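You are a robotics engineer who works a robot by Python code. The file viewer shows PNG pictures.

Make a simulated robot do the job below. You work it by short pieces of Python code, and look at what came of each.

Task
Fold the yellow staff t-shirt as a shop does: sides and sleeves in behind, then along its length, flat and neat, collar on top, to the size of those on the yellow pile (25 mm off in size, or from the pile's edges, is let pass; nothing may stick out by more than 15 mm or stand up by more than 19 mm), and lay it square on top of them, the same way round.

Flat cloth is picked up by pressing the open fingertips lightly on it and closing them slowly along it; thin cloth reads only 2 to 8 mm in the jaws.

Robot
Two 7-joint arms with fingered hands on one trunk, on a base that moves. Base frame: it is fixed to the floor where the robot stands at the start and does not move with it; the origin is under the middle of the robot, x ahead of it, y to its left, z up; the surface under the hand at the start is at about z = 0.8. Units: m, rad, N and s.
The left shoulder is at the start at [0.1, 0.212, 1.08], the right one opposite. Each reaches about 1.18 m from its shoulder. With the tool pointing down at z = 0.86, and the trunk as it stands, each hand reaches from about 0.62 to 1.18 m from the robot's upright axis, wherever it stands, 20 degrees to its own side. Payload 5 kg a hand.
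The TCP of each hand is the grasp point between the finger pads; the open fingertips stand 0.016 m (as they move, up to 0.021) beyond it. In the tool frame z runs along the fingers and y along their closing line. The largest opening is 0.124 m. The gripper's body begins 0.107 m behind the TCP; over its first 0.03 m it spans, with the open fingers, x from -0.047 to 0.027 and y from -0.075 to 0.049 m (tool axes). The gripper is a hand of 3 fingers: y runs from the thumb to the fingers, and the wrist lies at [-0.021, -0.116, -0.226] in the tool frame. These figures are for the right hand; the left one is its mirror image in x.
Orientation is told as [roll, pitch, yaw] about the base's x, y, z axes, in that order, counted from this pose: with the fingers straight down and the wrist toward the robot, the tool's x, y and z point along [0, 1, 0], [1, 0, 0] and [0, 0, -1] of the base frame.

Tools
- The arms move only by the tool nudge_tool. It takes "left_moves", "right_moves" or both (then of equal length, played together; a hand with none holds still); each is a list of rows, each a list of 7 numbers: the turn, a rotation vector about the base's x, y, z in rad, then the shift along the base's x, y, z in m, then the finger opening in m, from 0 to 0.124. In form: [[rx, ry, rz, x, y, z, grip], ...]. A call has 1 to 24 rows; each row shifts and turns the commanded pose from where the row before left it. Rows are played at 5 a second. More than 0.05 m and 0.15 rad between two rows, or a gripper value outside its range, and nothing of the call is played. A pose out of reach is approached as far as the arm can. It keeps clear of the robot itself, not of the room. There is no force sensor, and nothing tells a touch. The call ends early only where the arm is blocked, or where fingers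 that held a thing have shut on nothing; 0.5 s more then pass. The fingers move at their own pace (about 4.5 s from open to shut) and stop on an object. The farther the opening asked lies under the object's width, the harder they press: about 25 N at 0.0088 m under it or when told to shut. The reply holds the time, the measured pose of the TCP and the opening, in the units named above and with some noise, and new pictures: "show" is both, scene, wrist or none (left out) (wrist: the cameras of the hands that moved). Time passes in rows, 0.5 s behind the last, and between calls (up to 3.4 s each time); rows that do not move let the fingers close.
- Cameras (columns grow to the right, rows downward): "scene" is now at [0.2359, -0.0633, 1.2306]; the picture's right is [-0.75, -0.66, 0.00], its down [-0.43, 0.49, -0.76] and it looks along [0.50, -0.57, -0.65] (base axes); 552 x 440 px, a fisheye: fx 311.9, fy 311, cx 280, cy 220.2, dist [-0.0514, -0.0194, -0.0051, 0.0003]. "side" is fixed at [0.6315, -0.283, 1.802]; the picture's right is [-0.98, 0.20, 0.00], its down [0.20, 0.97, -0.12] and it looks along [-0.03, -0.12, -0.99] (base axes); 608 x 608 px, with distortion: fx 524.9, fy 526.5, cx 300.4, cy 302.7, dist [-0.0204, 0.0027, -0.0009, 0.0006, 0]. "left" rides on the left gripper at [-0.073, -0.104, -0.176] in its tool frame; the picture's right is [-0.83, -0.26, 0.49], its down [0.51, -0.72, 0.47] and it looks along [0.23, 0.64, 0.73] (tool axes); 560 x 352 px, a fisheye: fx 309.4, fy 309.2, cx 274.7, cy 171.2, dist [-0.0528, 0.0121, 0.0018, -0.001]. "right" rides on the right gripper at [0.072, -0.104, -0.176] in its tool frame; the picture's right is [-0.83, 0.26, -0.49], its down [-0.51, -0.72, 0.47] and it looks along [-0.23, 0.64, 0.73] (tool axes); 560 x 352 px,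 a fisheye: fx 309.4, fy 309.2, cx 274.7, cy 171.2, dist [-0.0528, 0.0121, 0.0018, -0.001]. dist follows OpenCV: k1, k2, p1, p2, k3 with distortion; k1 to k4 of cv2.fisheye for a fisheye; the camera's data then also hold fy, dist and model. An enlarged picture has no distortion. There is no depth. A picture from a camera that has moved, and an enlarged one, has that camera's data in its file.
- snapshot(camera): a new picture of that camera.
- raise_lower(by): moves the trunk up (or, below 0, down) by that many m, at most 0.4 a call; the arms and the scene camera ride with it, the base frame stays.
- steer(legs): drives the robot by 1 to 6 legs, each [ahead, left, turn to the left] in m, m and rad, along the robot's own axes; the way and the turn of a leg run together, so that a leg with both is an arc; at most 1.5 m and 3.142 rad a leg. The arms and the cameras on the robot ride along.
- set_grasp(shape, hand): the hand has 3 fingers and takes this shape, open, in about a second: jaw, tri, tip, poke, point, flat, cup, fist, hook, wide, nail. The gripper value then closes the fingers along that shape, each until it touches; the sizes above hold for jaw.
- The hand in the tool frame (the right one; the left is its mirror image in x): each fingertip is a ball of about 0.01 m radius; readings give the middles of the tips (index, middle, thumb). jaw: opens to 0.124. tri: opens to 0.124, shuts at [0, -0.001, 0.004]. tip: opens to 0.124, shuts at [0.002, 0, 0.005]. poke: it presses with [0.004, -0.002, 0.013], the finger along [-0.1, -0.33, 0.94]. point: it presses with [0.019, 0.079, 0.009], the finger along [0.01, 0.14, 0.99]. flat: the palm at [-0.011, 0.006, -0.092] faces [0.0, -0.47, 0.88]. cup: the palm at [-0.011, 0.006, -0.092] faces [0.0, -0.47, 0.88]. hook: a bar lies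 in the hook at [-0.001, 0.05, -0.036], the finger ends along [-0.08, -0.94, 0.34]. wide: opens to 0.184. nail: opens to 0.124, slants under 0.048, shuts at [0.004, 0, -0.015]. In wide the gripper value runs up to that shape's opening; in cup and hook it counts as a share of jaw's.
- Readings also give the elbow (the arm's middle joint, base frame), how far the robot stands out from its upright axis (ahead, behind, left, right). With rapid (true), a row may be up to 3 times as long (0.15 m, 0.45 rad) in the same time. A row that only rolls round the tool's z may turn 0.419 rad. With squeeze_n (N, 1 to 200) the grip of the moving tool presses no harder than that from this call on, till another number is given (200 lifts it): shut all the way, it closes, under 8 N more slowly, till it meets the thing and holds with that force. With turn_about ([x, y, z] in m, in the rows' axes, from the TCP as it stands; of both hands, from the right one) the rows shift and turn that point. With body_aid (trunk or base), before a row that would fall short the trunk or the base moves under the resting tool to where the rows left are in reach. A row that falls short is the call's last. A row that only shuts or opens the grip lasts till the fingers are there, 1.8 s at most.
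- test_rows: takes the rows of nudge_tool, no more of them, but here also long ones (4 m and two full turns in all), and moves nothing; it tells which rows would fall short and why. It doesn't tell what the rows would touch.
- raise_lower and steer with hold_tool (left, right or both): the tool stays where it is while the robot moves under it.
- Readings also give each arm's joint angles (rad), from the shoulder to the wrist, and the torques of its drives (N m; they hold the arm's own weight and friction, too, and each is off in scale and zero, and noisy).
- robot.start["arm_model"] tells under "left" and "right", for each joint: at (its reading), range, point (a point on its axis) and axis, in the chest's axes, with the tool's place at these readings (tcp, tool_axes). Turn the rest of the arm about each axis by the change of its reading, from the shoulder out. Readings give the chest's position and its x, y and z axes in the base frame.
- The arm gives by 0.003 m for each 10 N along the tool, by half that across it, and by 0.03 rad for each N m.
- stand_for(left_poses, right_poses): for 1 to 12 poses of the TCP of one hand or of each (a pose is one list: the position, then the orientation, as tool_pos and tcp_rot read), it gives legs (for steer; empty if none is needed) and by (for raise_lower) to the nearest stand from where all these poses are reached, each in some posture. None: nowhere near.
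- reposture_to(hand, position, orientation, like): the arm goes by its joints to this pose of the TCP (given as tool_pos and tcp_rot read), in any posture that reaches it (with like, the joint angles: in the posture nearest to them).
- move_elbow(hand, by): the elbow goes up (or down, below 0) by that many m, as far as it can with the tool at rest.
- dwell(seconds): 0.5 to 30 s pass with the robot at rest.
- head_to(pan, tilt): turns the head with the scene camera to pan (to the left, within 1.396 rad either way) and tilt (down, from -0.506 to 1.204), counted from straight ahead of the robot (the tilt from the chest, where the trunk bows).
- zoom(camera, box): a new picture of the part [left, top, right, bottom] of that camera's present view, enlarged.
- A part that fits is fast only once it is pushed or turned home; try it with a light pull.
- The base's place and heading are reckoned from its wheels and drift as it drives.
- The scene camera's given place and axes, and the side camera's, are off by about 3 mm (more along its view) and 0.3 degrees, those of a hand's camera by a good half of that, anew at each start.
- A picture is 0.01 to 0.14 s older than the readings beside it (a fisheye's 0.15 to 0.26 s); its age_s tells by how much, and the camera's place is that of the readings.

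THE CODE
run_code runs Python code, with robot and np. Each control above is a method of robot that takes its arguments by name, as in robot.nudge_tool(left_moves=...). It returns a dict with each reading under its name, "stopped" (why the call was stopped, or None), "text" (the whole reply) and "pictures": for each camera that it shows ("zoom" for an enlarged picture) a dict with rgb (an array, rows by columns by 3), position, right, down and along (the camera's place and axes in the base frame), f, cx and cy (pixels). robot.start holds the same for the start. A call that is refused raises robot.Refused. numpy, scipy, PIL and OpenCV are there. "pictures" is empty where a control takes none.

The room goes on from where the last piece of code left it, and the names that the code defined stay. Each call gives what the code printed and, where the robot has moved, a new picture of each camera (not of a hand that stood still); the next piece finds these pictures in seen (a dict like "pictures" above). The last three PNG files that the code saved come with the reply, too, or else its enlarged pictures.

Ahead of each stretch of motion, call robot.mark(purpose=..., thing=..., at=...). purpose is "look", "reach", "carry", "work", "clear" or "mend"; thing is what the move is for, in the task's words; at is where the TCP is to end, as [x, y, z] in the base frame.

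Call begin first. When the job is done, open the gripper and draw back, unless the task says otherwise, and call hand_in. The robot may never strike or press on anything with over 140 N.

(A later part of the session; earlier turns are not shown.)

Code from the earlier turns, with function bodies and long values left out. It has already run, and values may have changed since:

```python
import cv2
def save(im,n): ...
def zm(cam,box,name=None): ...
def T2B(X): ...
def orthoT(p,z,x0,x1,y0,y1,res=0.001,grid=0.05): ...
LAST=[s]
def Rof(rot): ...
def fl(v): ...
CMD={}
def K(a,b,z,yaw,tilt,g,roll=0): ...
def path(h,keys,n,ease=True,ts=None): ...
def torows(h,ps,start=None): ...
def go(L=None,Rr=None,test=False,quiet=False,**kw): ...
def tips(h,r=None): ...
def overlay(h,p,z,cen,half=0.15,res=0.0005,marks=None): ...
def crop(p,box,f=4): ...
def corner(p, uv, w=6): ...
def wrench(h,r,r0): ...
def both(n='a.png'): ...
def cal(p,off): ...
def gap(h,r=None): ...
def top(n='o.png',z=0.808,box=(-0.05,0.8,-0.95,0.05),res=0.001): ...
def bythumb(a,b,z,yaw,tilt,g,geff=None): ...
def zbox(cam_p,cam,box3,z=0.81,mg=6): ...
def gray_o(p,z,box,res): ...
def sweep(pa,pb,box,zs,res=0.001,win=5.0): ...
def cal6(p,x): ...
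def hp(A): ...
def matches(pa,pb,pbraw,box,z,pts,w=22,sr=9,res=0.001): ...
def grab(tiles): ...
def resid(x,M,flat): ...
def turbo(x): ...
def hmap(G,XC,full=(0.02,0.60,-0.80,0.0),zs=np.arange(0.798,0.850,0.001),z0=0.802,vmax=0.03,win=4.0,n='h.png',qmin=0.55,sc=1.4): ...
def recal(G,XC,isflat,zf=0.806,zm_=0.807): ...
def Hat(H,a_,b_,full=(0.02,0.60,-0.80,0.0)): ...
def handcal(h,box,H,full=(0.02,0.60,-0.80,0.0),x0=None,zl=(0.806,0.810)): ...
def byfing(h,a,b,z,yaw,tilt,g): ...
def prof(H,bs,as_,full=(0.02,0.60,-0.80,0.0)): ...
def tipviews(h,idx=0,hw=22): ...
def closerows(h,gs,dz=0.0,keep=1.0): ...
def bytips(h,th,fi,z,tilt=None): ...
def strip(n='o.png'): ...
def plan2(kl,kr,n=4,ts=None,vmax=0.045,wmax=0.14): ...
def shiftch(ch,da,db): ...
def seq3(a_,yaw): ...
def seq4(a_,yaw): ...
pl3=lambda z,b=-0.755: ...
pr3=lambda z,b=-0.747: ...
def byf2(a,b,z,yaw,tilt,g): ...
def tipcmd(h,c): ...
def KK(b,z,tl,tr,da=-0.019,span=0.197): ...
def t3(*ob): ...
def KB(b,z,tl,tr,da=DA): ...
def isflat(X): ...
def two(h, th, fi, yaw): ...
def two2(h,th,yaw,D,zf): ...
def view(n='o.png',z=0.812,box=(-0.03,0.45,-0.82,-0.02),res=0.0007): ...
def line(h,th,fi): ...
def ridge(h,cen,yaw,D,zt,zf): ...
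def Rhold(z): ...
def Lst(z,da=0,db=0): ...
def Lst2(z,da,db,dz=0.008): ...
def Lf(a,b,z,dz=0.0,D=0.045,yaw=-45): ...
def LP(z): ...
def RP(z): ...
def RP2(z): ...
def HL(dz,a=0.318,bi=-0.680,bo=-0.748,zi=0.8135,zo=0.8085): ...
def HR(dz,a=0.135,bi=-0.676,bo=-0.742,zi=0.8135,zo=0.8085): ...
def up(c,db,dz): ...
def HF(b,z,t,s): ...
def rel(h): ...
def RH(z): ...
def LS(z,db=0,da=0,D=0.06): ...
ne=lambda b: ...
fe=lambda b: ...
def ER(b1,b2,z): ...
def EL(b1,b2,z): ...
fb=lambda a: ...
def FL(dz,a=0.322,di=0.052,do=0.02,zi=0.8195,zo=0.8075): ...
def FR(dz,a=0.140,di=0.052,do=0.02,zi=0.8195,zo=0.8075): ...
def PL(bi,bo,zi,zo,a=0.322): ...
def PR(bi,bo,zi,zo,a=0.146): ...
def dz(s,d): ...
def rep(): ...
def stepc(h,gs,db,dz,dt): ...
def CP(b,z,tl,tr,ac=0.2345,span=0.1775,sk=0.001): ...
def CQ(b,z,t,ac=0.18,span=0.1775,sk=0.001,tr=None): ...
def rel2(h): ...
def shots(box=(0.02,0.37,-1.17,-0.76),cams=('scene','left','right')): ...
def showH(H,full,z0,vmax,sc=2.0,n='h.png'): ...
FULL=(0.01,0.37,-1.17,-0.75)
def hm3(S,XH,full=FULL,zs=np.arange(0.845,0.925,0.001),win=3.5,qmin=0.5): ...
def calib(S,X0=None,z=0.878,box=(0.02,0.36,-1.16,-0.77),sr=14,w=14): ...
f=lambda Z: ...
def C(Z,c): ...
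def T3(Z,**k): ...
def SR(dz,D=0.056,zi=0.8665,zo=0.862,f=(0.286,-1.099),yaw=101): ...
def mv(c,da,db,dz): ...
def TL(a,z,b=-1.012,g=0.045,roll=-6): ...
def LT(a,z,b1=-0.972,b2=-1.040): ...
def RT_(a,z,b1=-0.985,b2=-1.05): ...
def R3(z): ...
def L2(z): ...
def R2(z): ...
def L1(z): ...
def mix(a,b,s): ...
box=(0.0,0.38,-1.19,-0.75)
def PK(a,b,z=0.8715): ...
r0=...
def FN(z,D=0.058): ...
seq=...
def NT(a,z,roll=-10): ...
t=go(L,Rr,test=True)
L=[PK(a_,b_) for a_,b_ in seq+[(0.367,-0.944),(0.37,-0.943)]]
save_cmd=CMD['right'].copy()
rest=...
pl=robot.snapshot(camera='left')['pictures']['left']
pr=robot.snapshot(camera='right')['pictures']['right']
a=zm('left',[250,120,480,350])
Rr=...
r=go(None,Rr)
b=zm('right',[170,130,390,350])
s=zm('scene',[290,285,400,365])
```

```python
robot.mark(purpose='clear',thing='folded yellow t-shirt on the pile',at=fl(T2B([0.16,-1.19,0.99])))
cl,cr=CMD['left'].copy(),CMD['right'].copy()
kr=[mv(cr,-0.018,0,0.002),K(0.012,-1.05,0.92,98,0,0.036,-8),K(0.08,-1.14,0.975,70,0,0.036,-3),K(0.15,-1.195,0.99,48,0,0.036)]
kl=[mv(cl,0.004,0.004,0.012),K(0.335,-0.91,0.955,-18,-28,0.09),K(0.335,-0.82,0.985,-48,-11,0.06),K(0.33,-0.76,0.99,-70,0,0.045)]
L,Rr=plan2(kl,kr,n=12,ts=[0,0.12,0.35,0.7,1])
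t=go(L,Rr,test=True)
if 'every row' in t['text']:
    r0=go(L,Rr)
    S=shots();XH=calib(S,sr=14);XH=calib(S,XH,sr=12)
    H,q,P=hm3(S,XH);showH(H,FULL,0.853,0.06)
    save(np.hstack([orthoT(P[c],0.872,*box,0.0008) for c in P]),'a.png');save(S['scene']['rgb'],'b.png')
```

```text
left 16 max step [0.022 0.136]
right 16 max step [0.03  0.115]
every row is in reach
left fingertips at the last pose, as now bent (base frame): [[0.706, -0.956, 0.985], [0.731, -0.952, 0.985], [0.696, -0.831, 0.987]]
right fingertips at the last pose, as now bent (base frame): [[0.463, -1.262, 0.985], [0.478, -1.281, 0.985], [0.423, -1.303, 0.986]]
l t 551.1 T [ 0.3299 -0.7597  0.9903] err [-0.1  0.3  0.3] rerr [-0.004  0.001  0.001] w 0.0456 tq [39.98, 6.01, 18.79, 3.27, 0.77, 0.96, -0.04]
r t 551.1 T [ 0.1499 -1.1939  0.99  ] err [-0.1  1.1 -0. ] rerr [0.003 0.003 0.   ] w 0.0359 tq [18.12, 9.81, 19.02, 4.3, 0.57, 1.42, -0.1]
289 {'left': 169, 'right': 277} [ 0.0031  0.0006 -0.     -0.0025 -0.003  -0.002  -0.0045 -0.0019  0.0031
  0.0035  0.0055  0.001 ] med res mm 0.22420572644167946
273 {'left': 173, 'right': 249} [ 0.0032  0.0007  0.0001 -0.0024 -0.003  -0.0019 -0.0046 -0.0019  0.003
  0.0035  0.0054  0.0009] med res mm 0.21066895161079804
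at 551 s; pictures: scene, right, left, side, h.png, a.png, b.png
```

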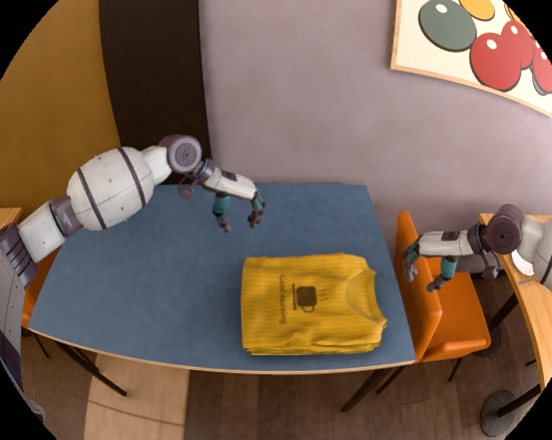

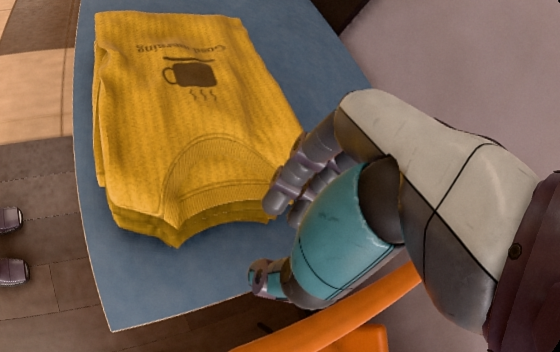

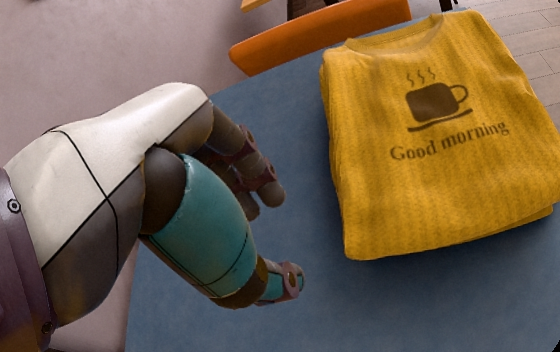

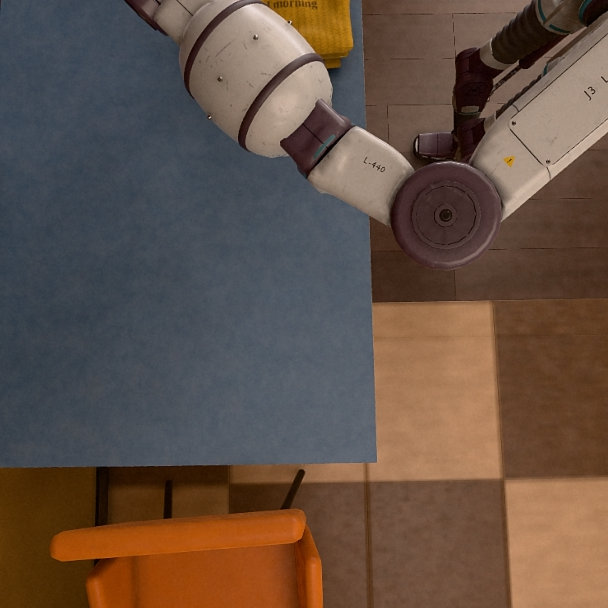

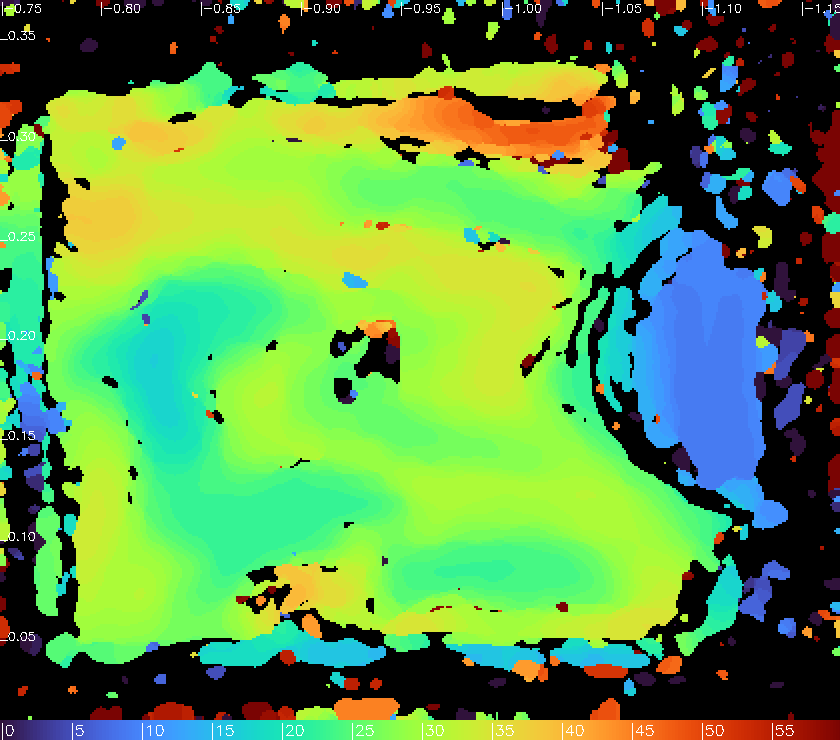

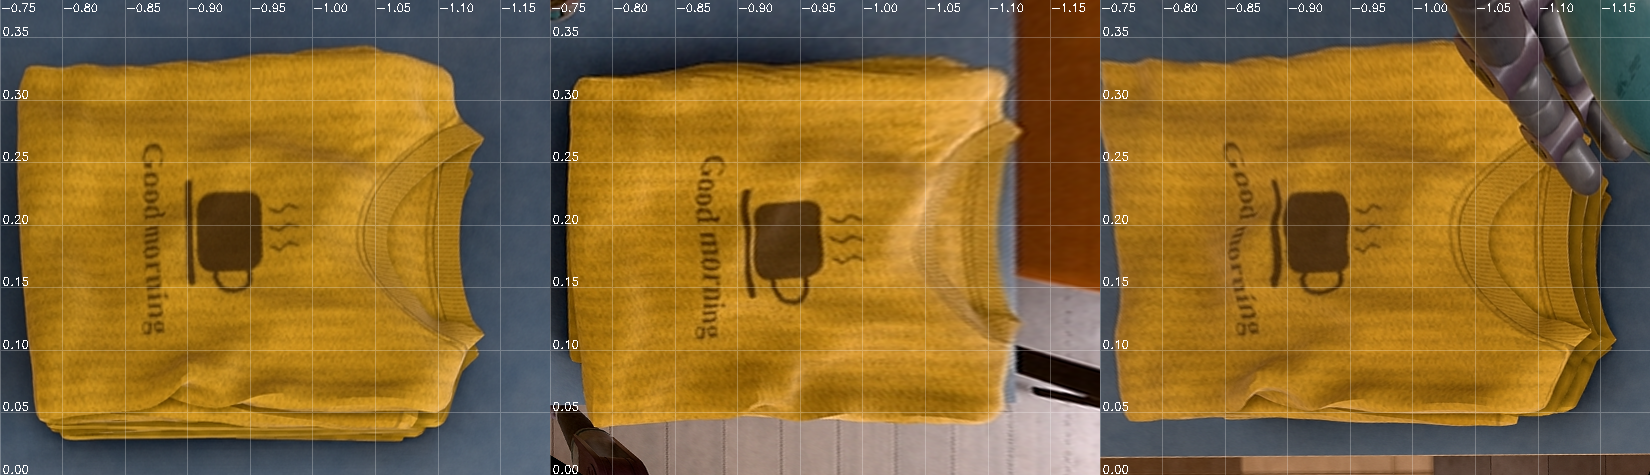

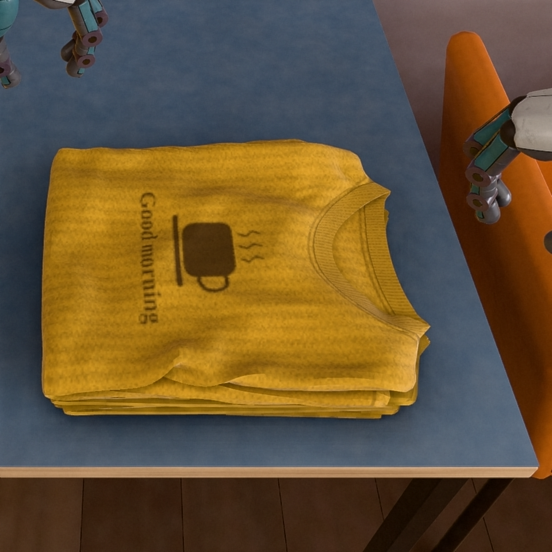

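```python
robot.mark(purpose='work',thing='folded yellow t-shirt: pat it flat',at=fl(T2B([0.295,-1.0,0.88])))
def L3(z,db=0,da=0): return line('left',(0.302+da,-0.982+db,z),(0.286+da,-1.036+db,z))
def R4(z): return line('right',(0.060,-0.945,z),(0.080,-0.893,z))
kl=[K(0.315,-0.88,0.965,-88,0,0.04),L3(0.93,0.01),L3(0.915)];kr=[K(0.10,-1.05,0.965,62,0,0.036),R4(0.925)+[0,-0.01,0,0,0,0,0],R4(0.91)]
L,Rr=plan2(kl,kr,n=10,ts=[0,0.45,0.87,1],vmax=0.035)
t=go(L,Rr,test=True)
if 'every row' in t['text']:
    r0=go(L,Rr)
    pl=robot.snapshot(camera='left')['pictures']['left'];pr=robot.snapshot(camera='right')['pictures']['right']
    save(np.hstack([overlay('left',pl,0.895,(0.27,-1.0),half=0.12),overlay('right',pr,0.888,(0.10,-0.9),half=0.12)]),'b.png')
```

```text
left 13 max step [0.032 0.094]
right 13 max step [0.034 0.056]
every row is in reach
left fingertips at the last pose, as now bent (base frame): [[0.601, -1.155, 0.915], [0.622, -1.166, 0.915], [0.638, -1.1, 0.914]]
right fingertips at the last pose, as now bent (base frame): [[0.428, -0.972, 0.91], [0.449, -0.984, 0.91], [0.405, -1.024, 0.909]]
l t 554.1 T [ 0.2938 -1.0087  0.9195] err [-0.3 -0.   0.5] rerr [ 0.    -0.     0.003] w 0.0378 tq [44.02, -1.09, 16.8, 5.94, 1.22, 0.63, 0.0]
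r t 554.1 T [ 0.0702 -0.9183  0.9144] err [0.3 1.1 0.4] rerr [-0.002  0.003 -0.001] w 0.0359 tq [23.43, 8.22, 16.76, 8.89, 0.19, 1.67, -0.04]
at 554 s; pictures: scene, right, left, side, b.png
```

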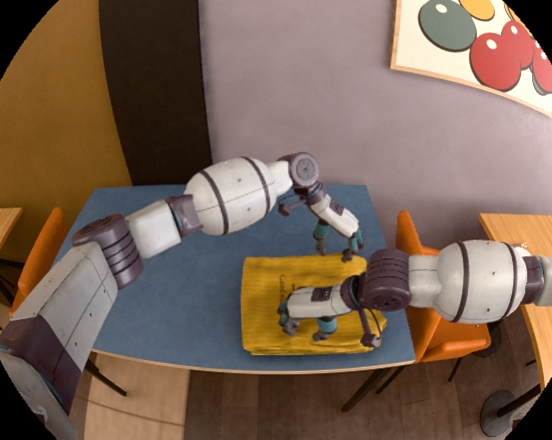

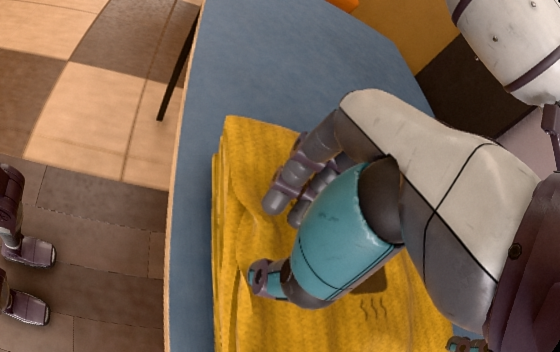

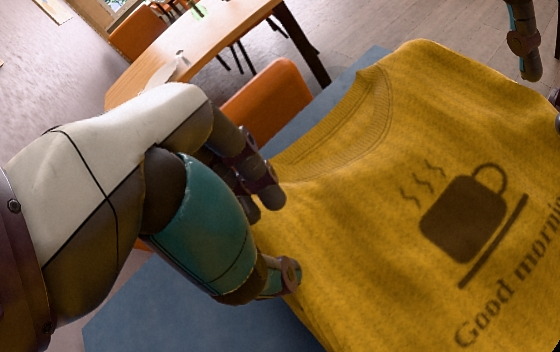

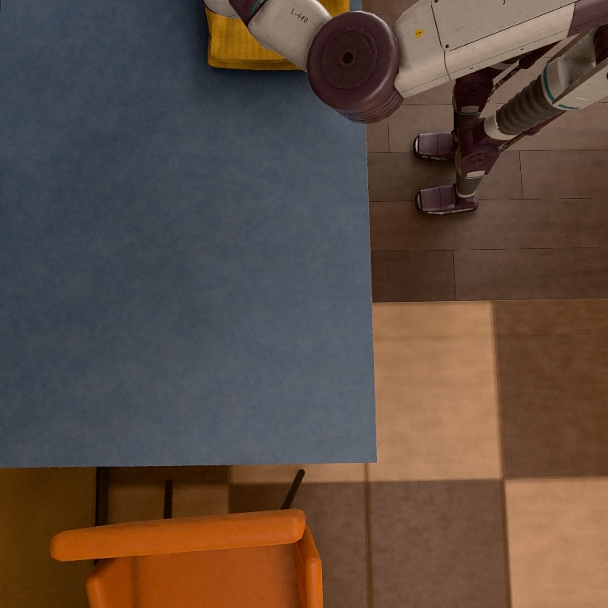

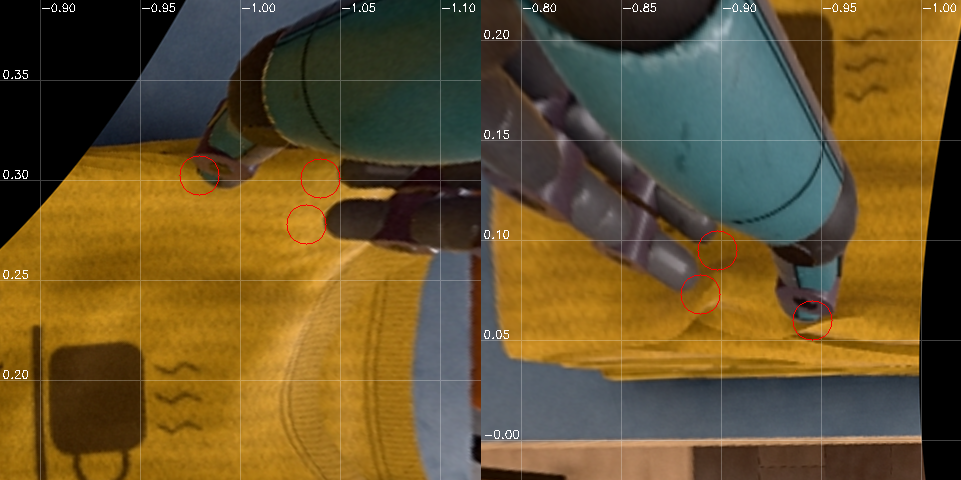

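```python
def R5(z): return line('right',(0.060,-0.945,z+0.008),(0.078,-0.893,z))
zs=[0.904,0.894,0.885,0.878,0.874,0.874];das=[0,-0.001,-0.003,-0.004,-0.004,-0.004]
r=go([L3(z,0,d) for z,d in zip(zs,das)],[R5(z) for z in zs],quiet=True)
print(np.round(wrench('left',r,r0),1),np.round(wrench('right',r,r0),1),tips('left')[:,2],tips('right')[:,2])
robot.mark(purpose='clear',thing='folded yellow t-shirt on the pile',at=fl(T2B([0.16,-1.19,0.99])))
cl,cr=CMD['left'].copy(),CMD['right'].copy()
kl=[mv(cl,0,0,0.04),K(0.315,-0.89,0.97,-88,0,0.04),K(0.335,-0.76,0.99,-72,0,0.045)]
kr=[mv(cr,0,0,0.04),K(0.11,-1.05,0.97,60,0,0.036),K(0.175,-1.20,0.99,50,0,0.036)]
L,Rr=plan2(kl,kr,n=11,ts=[0,0.2,0.6,1]);r0=go(L,Rr)
S=shots();XH=calib(S,sr=14);XH=calib(S,XH,sr=12)
H,q,P=hm3(S,XH);showH(H,FULL,0.853,0.06)
save(np.hstack([orthoT(P[c],0.872,*box,0.0008) for c in P]),'a.png');save(S['scene']['rgb'],'b.png')
```

```text
[ 1.5  0.4 12.3] [0.  0.3 3.5] [0.8793 0.8806 0.8802] [0.8758 0.8758 0.8825]
l t 558.9 T [ 0.3351 -0.76    0.9909] err [ 0.1 -0.   0.9] rerr [-0.006  0.002 -0.002] w 0.0441 tq [40.34, 6.04, 18.66, 3.34, 0.9, 0.86, -0.03]
r t 558.9 T [ 0.1754 -1.1992  0.9905] err [0.4 0.8 0.5] rerr [ 0.005 -0.002  0.006] w 0.0367 tq [19.95, 10.77, 19.23, 3.52, 0.66, 1.34, -0.09]
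310 {'left': 181, 'right': 296} [ 0.0028 -0.0001 -0.0005 -0.0026 -0.0019 -0.0006 -0.0046 -0.002   0.0026
  0.005   0.0058 -0.0025] med res mm 0.2408231057582822
283 {'left': 181, 'right': 246} [ 0.0028 -0.     -0.0005 -0.0027 -0.0019 -0.0006 -0.0046 -0.0019  0.0026
  0.005   0.0055 -0.0021] med res mm 0.23513969928272424
at 559 s; pictures: scene, right, left, side, h.png, a.png, b.png
```

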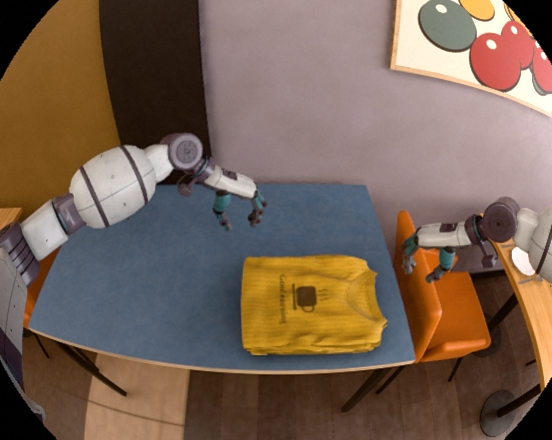

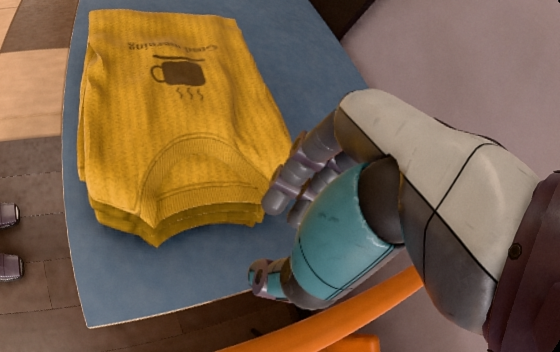

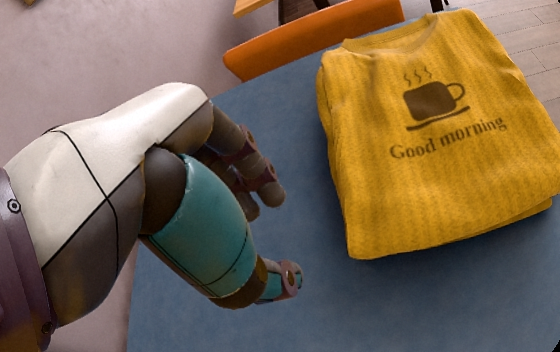

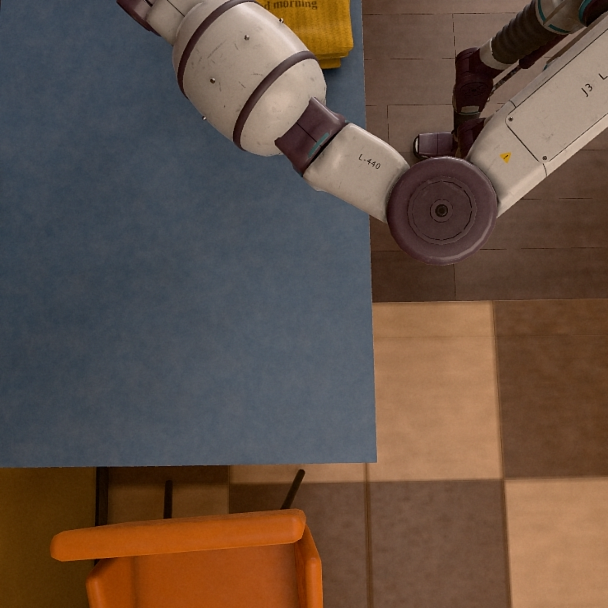

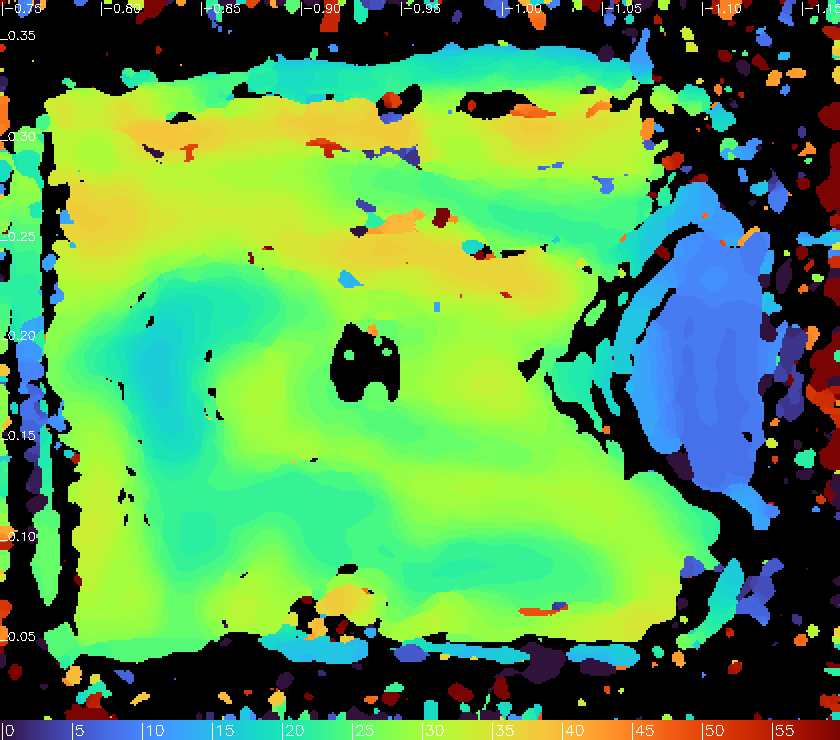

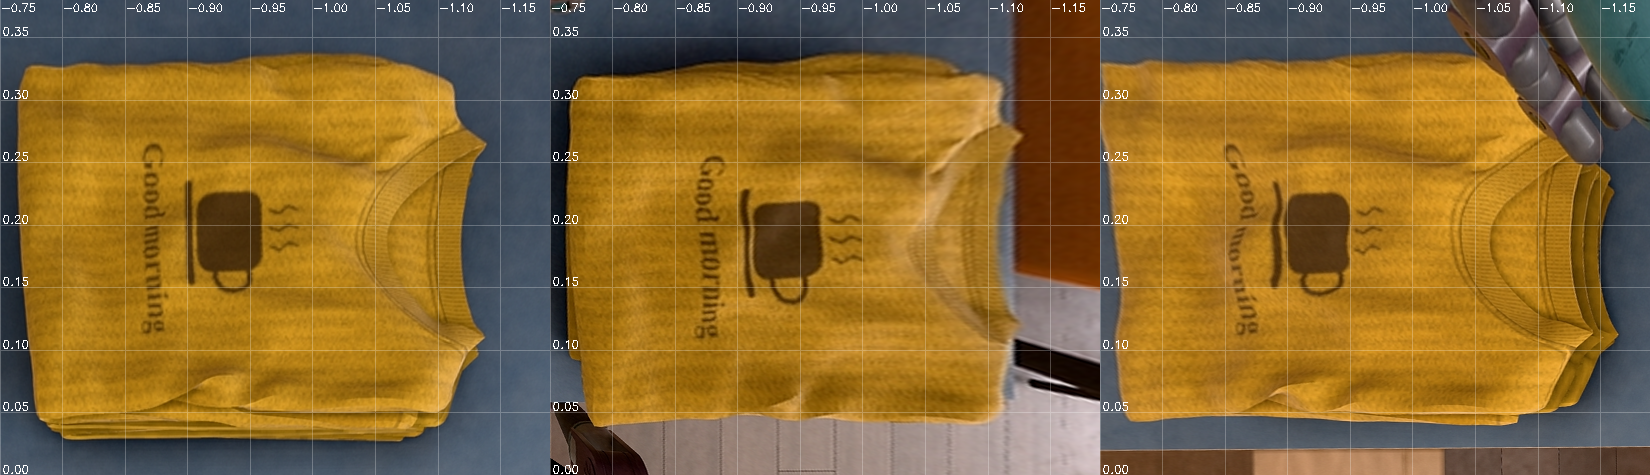

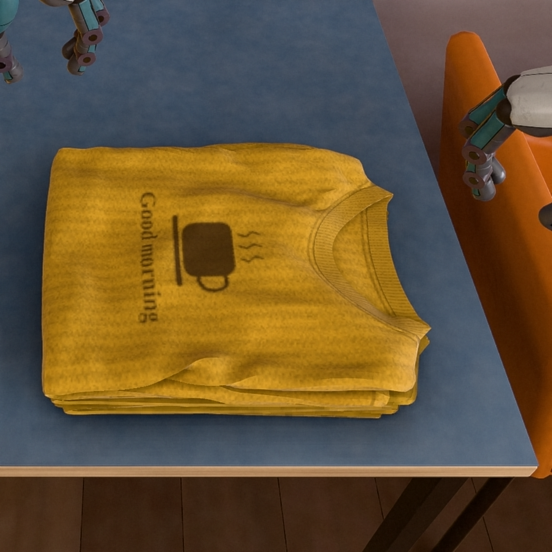

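```python
robot.mark(purpose='mend',thing='folded yellow t-shirt: roll the far hem in under the top half',at=fl(T2B([0.29,-1.02,0.92])))
def PK2(a,b,z): return byf2(a,b,z,0,-50,0.10)
kl=[K(0.335,-0.88,0.99,-40,-22,0.075),PK2(0.34,-1.015,0.915),PK2(0.334,-1.022,0.892)]
L,_=plan2(kl,None,n=12,ts=[0,0.45,0.9,1])
t=go(L,None,test=True)
if 'every row' in t['text']:
    r0=go(L,None);print(tips('left'))
    pl=robot.snapshot(camera='left')['pictures']['left']
    save(overlay('left',pl,0.872,(0.30,-1.0),half=0.12),'b.png')
    a=zm('left',[190,110,390,310]);b=zm('right',[170,20,330,180]);save(np.hstack([a['rgb'],b['rgb']]),'a.png')
```

```text
left 20 max step [0.021 0.14 ]
every row is in reach
left fingertips at the last pose, as now bent (base frame): [[0.64, -1.155, 0.914], [0.645, -1.132, 0.914], [0.602, -1.139, 0.965]]
l t 563.3 T [ 0.2986 -1.0218  0.9421] err [-0.7  0.2  0.9] rerr [-0.005 -0.002 -0.001] w 0.0994 tq [46.9, -3.3, 13.63, 3.58, 0.42, 0.05, -0.17]
[[ 0.3326 -1.031   0.893 ]
 [ 0.3327 -1.0069  0.8937]
 [ 0.2567 -1.0211  0.9858]]
at 563 s; pictures: scene, left, side, b.png, a.png
```

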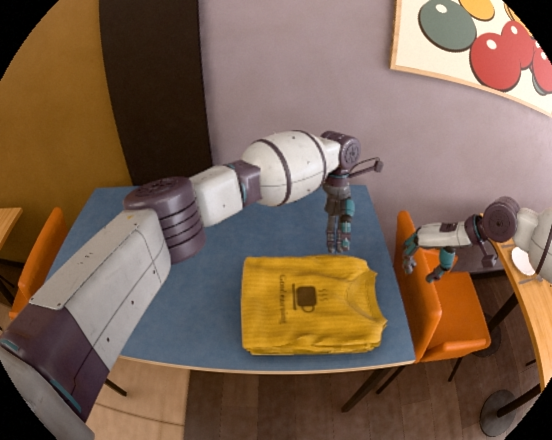

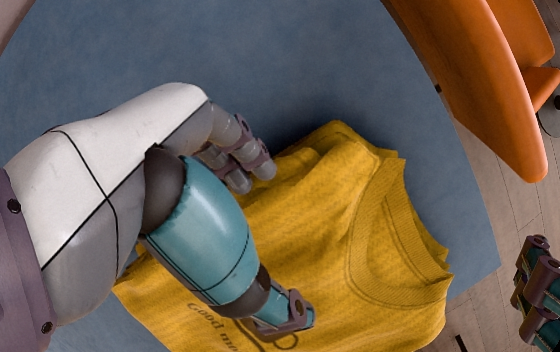

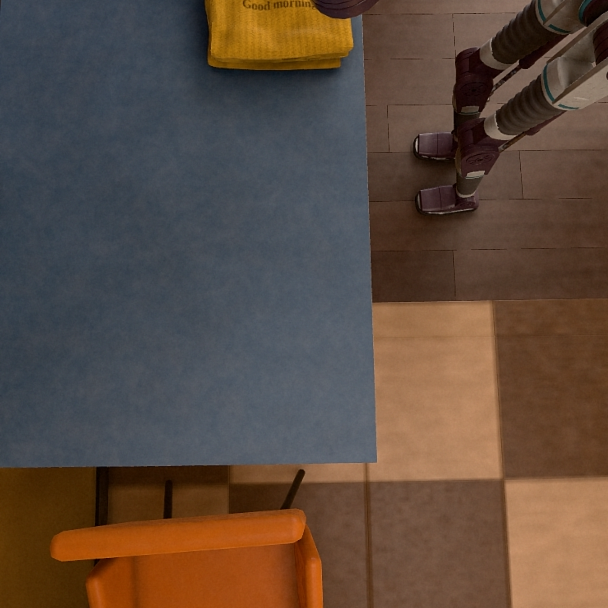

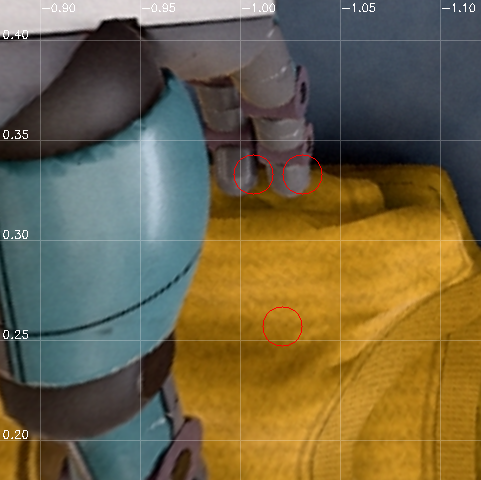

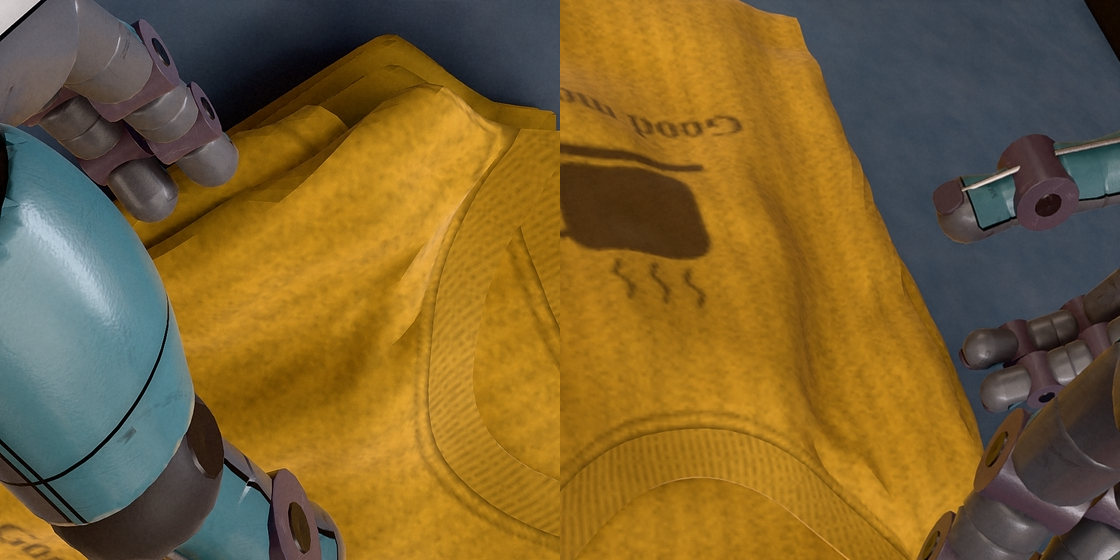

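```python
seq=[(0.330,0.885),(0.328,0.879),(0.327,0.8755),(0.323,0.875),(0.317,0.875),(0.311,0.875),(0.307,0.875)]
r=go([PK2(a_,-1.018,z_) for a_,z_ in seq],None);print(tips('left'),np.round(wrench('left',r,r0),1))
pl=robot.snapshot(camera='left')['pictures']['left']
save(overlay('left',pl,0.872,(0.30,-1.0),half=0.12),'b.png')
a=zm('left',[190,110,390,310]);b=zm('right',[170,20,330,180]);c=zm('scene',[290,225,400,325]);save(np.hstack([a['rgb'],b['rgb'],cv2.resize(c['rgb'],(560,560))]),'a.png')
```

```text
l t 565.0 T [ 0.272  -1.0177  0.9245] err [-0.2  0.3  0.3] rerr [-0.005 -0.006 -0.001] w 0.0998 tq [46.71, -4.39, 14.89, 3.41, 0.7, -0.14, -0.3]
[[ 0.3062 -1.0262  0.875 ]
 [ 0.3076 -1.0038  0.8747]
 [ 0.2313 -1.0168  0.9685]] [ 1.   0.3 -1.1]
at 565 s; pictures: scene, left, side, b.png, a.png
```

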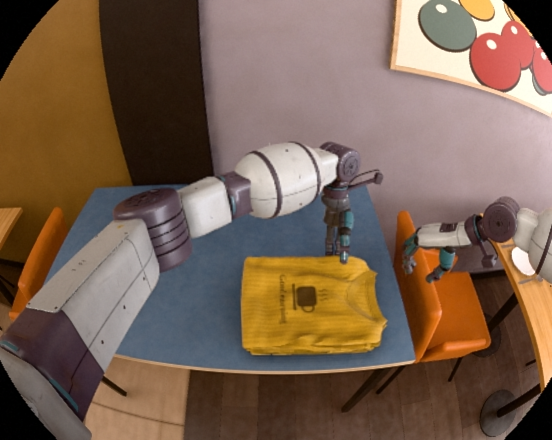

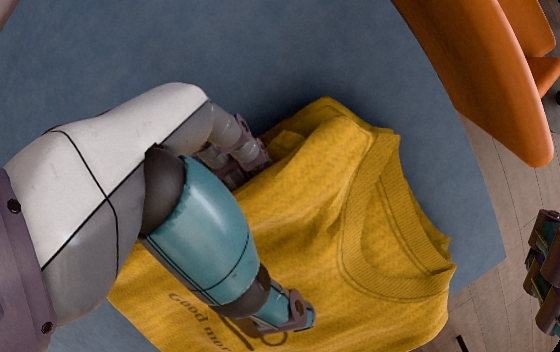

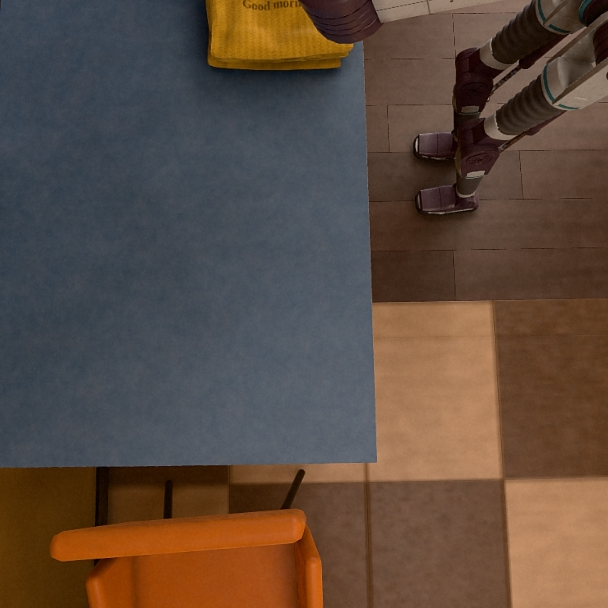

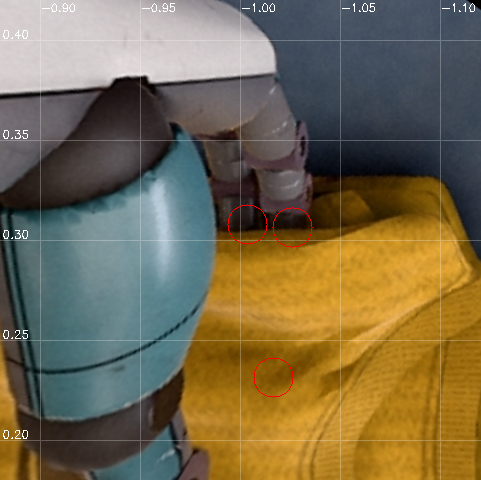

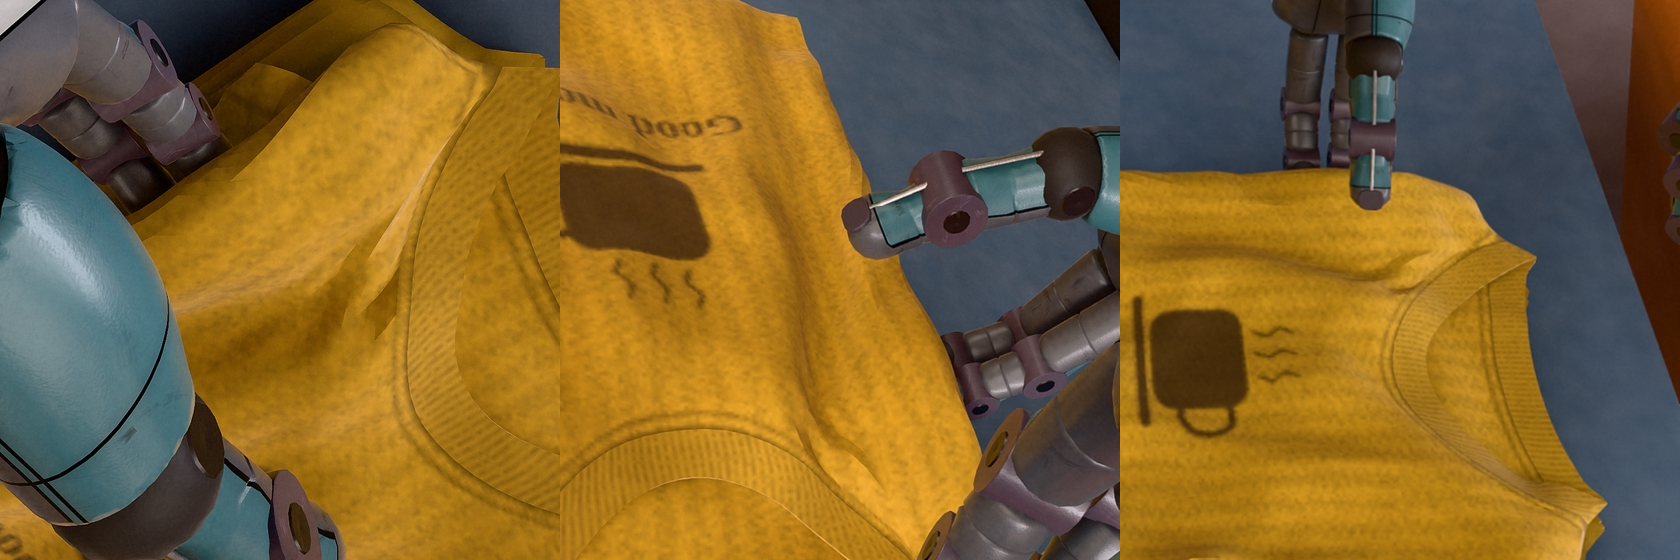

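```python
seq=[(0.302,0.875),(0.297,0.875),(0.294,0.875),(0.294,0.880),(0.296,0.884),(0.303,0.886),(0.313,0.886),(0.324,0.885),(0.336,0.884),(0.349,0.884),(0.36,0.886),(0.366,0.89)]
r=go([PK2(a_,-1.018,z_) for a_,z_ in seq],None);print(tips('left'))
pl=robot.snapshot(camera='left')['pictures']['left']
save(overlay('left',pl,0.872,(0.30,-1.0),half=0.12),'b.png')
a=zm('left',[210,130,410,330]);b=zm('right',[170,20,330,180]);c=zm('scene',[290,225,400,325]);save(np.hstack([a['rgb'],b['rgb'],cv2.resize(c['rgb'],(560,560))]),'a.png')
S=shots(cams=('scene','right'));H,q,P=hm3(S,{'right':XH['right']},qmin=0.55);showH(H,FULL,0.853,0.06)
```

```text
l t 568.2 T [ 0.331  -1.0177  0.9397] err [-0.2  0.3  0.5] rerr [-0.005 -0.002 -0.001] w 0.0998 tq [48.47, -4.34, 11.58, 3.67, 0.45, 0.04, -0.23]
[[ 0.3648 -1.026   0.8918]
 [ 0.3663 -1.0038  0.8898]
 [ 0.29   -1.018   0.9835]]
at 568 s; pictures: scene, left, side, b.png, a.png, h.png
```

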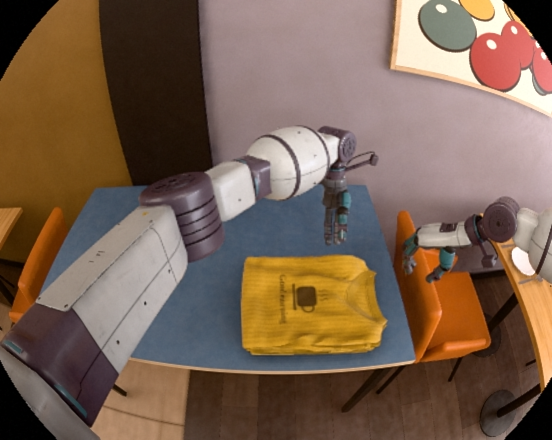

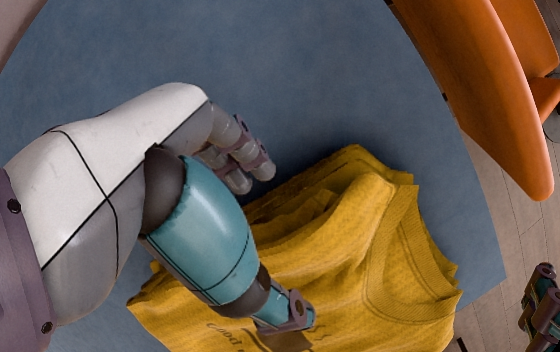

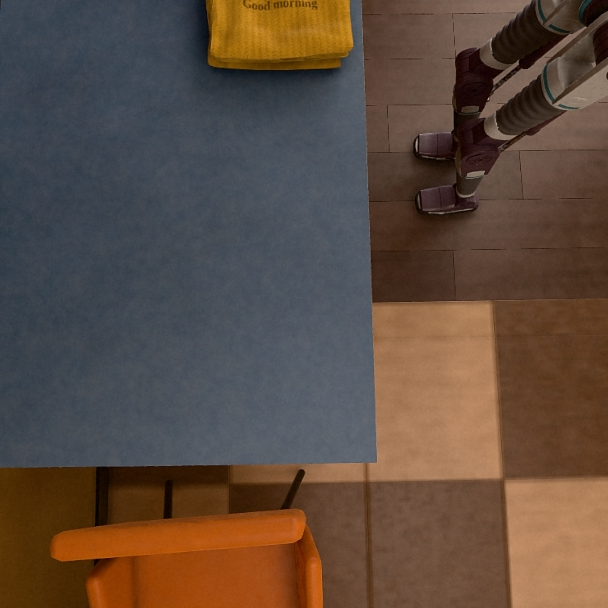

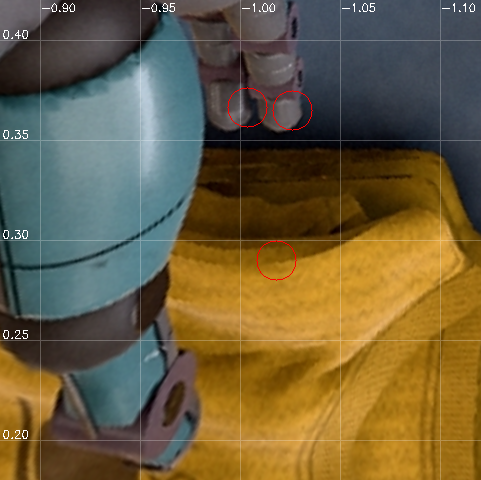

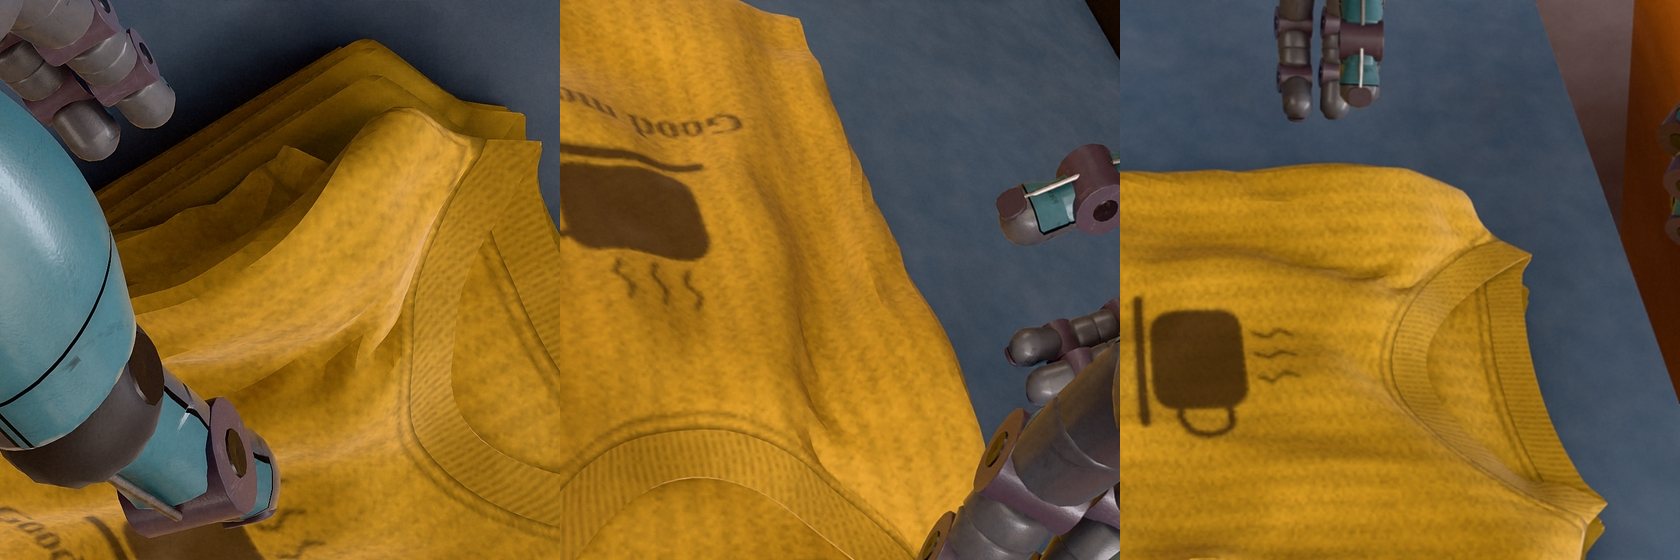

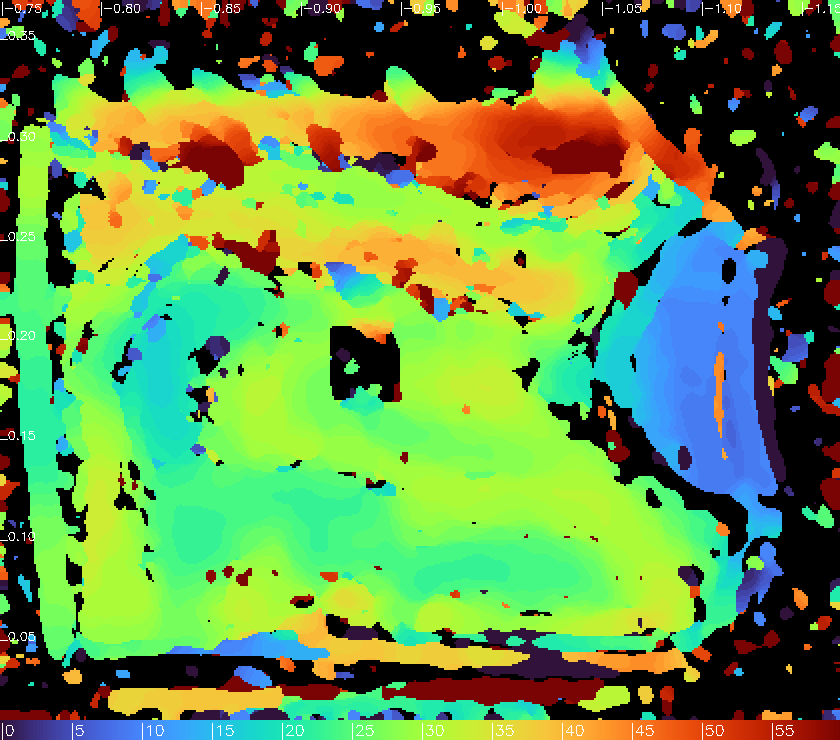

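```python
robot.mark(purpose='work',thing='folded yellow t-shirt: press its far edge flat',at=fl(T2B([0.268,-1.02,0.93])))
seq=[(0.362,0.90),(0.348,0.917),(0.329,0.928),(0.312,0.929),(0.305,0.921),(0.304,0.909),(0.304,0.898),(0.304,0.889),(0.304,0.882),(0.304,0.879)]
r0=LAST[0];r=go([PK2(a_,-1.022,z_) for a_,z_ in seq],None);print(tips('left'),np.round(wrench('left',r,r0),1))
pl=robot.snapshot(camera='left')['pictures']['left']
save(overlay('left',pl,0.872,(0.30,-1.0),half=0.12),'b.png')
a=zm('left',[190,110,390,310]);b=zm('right',[170,20,330,180]);c=zm('scene',[290,225,400,325]);save(np.hstack([a['rgb'],b['rgb'],cv2.resize(c['rgb'],(560,560))]),'a.png')
```

```text
l t 570.7 T [ 0.2693 -1.0218  0.9288] err [0.  0.2 0.6] rerr [-0.005 -0.004 -0.001] w 0.0987 tq [45.68, -2.73, 13.98, 2.73, 0.41, 0.12, -0.2]
[[ 0.303  -1.0316  0.8807]
 [ 0.3031 -1.0074  0.8804]
 [ 0.2282 -1.0221  0.9725]] [-0.2 -0.2  1.7]
at 571 s; pictures: scene, left, side, b.png, a.png
```

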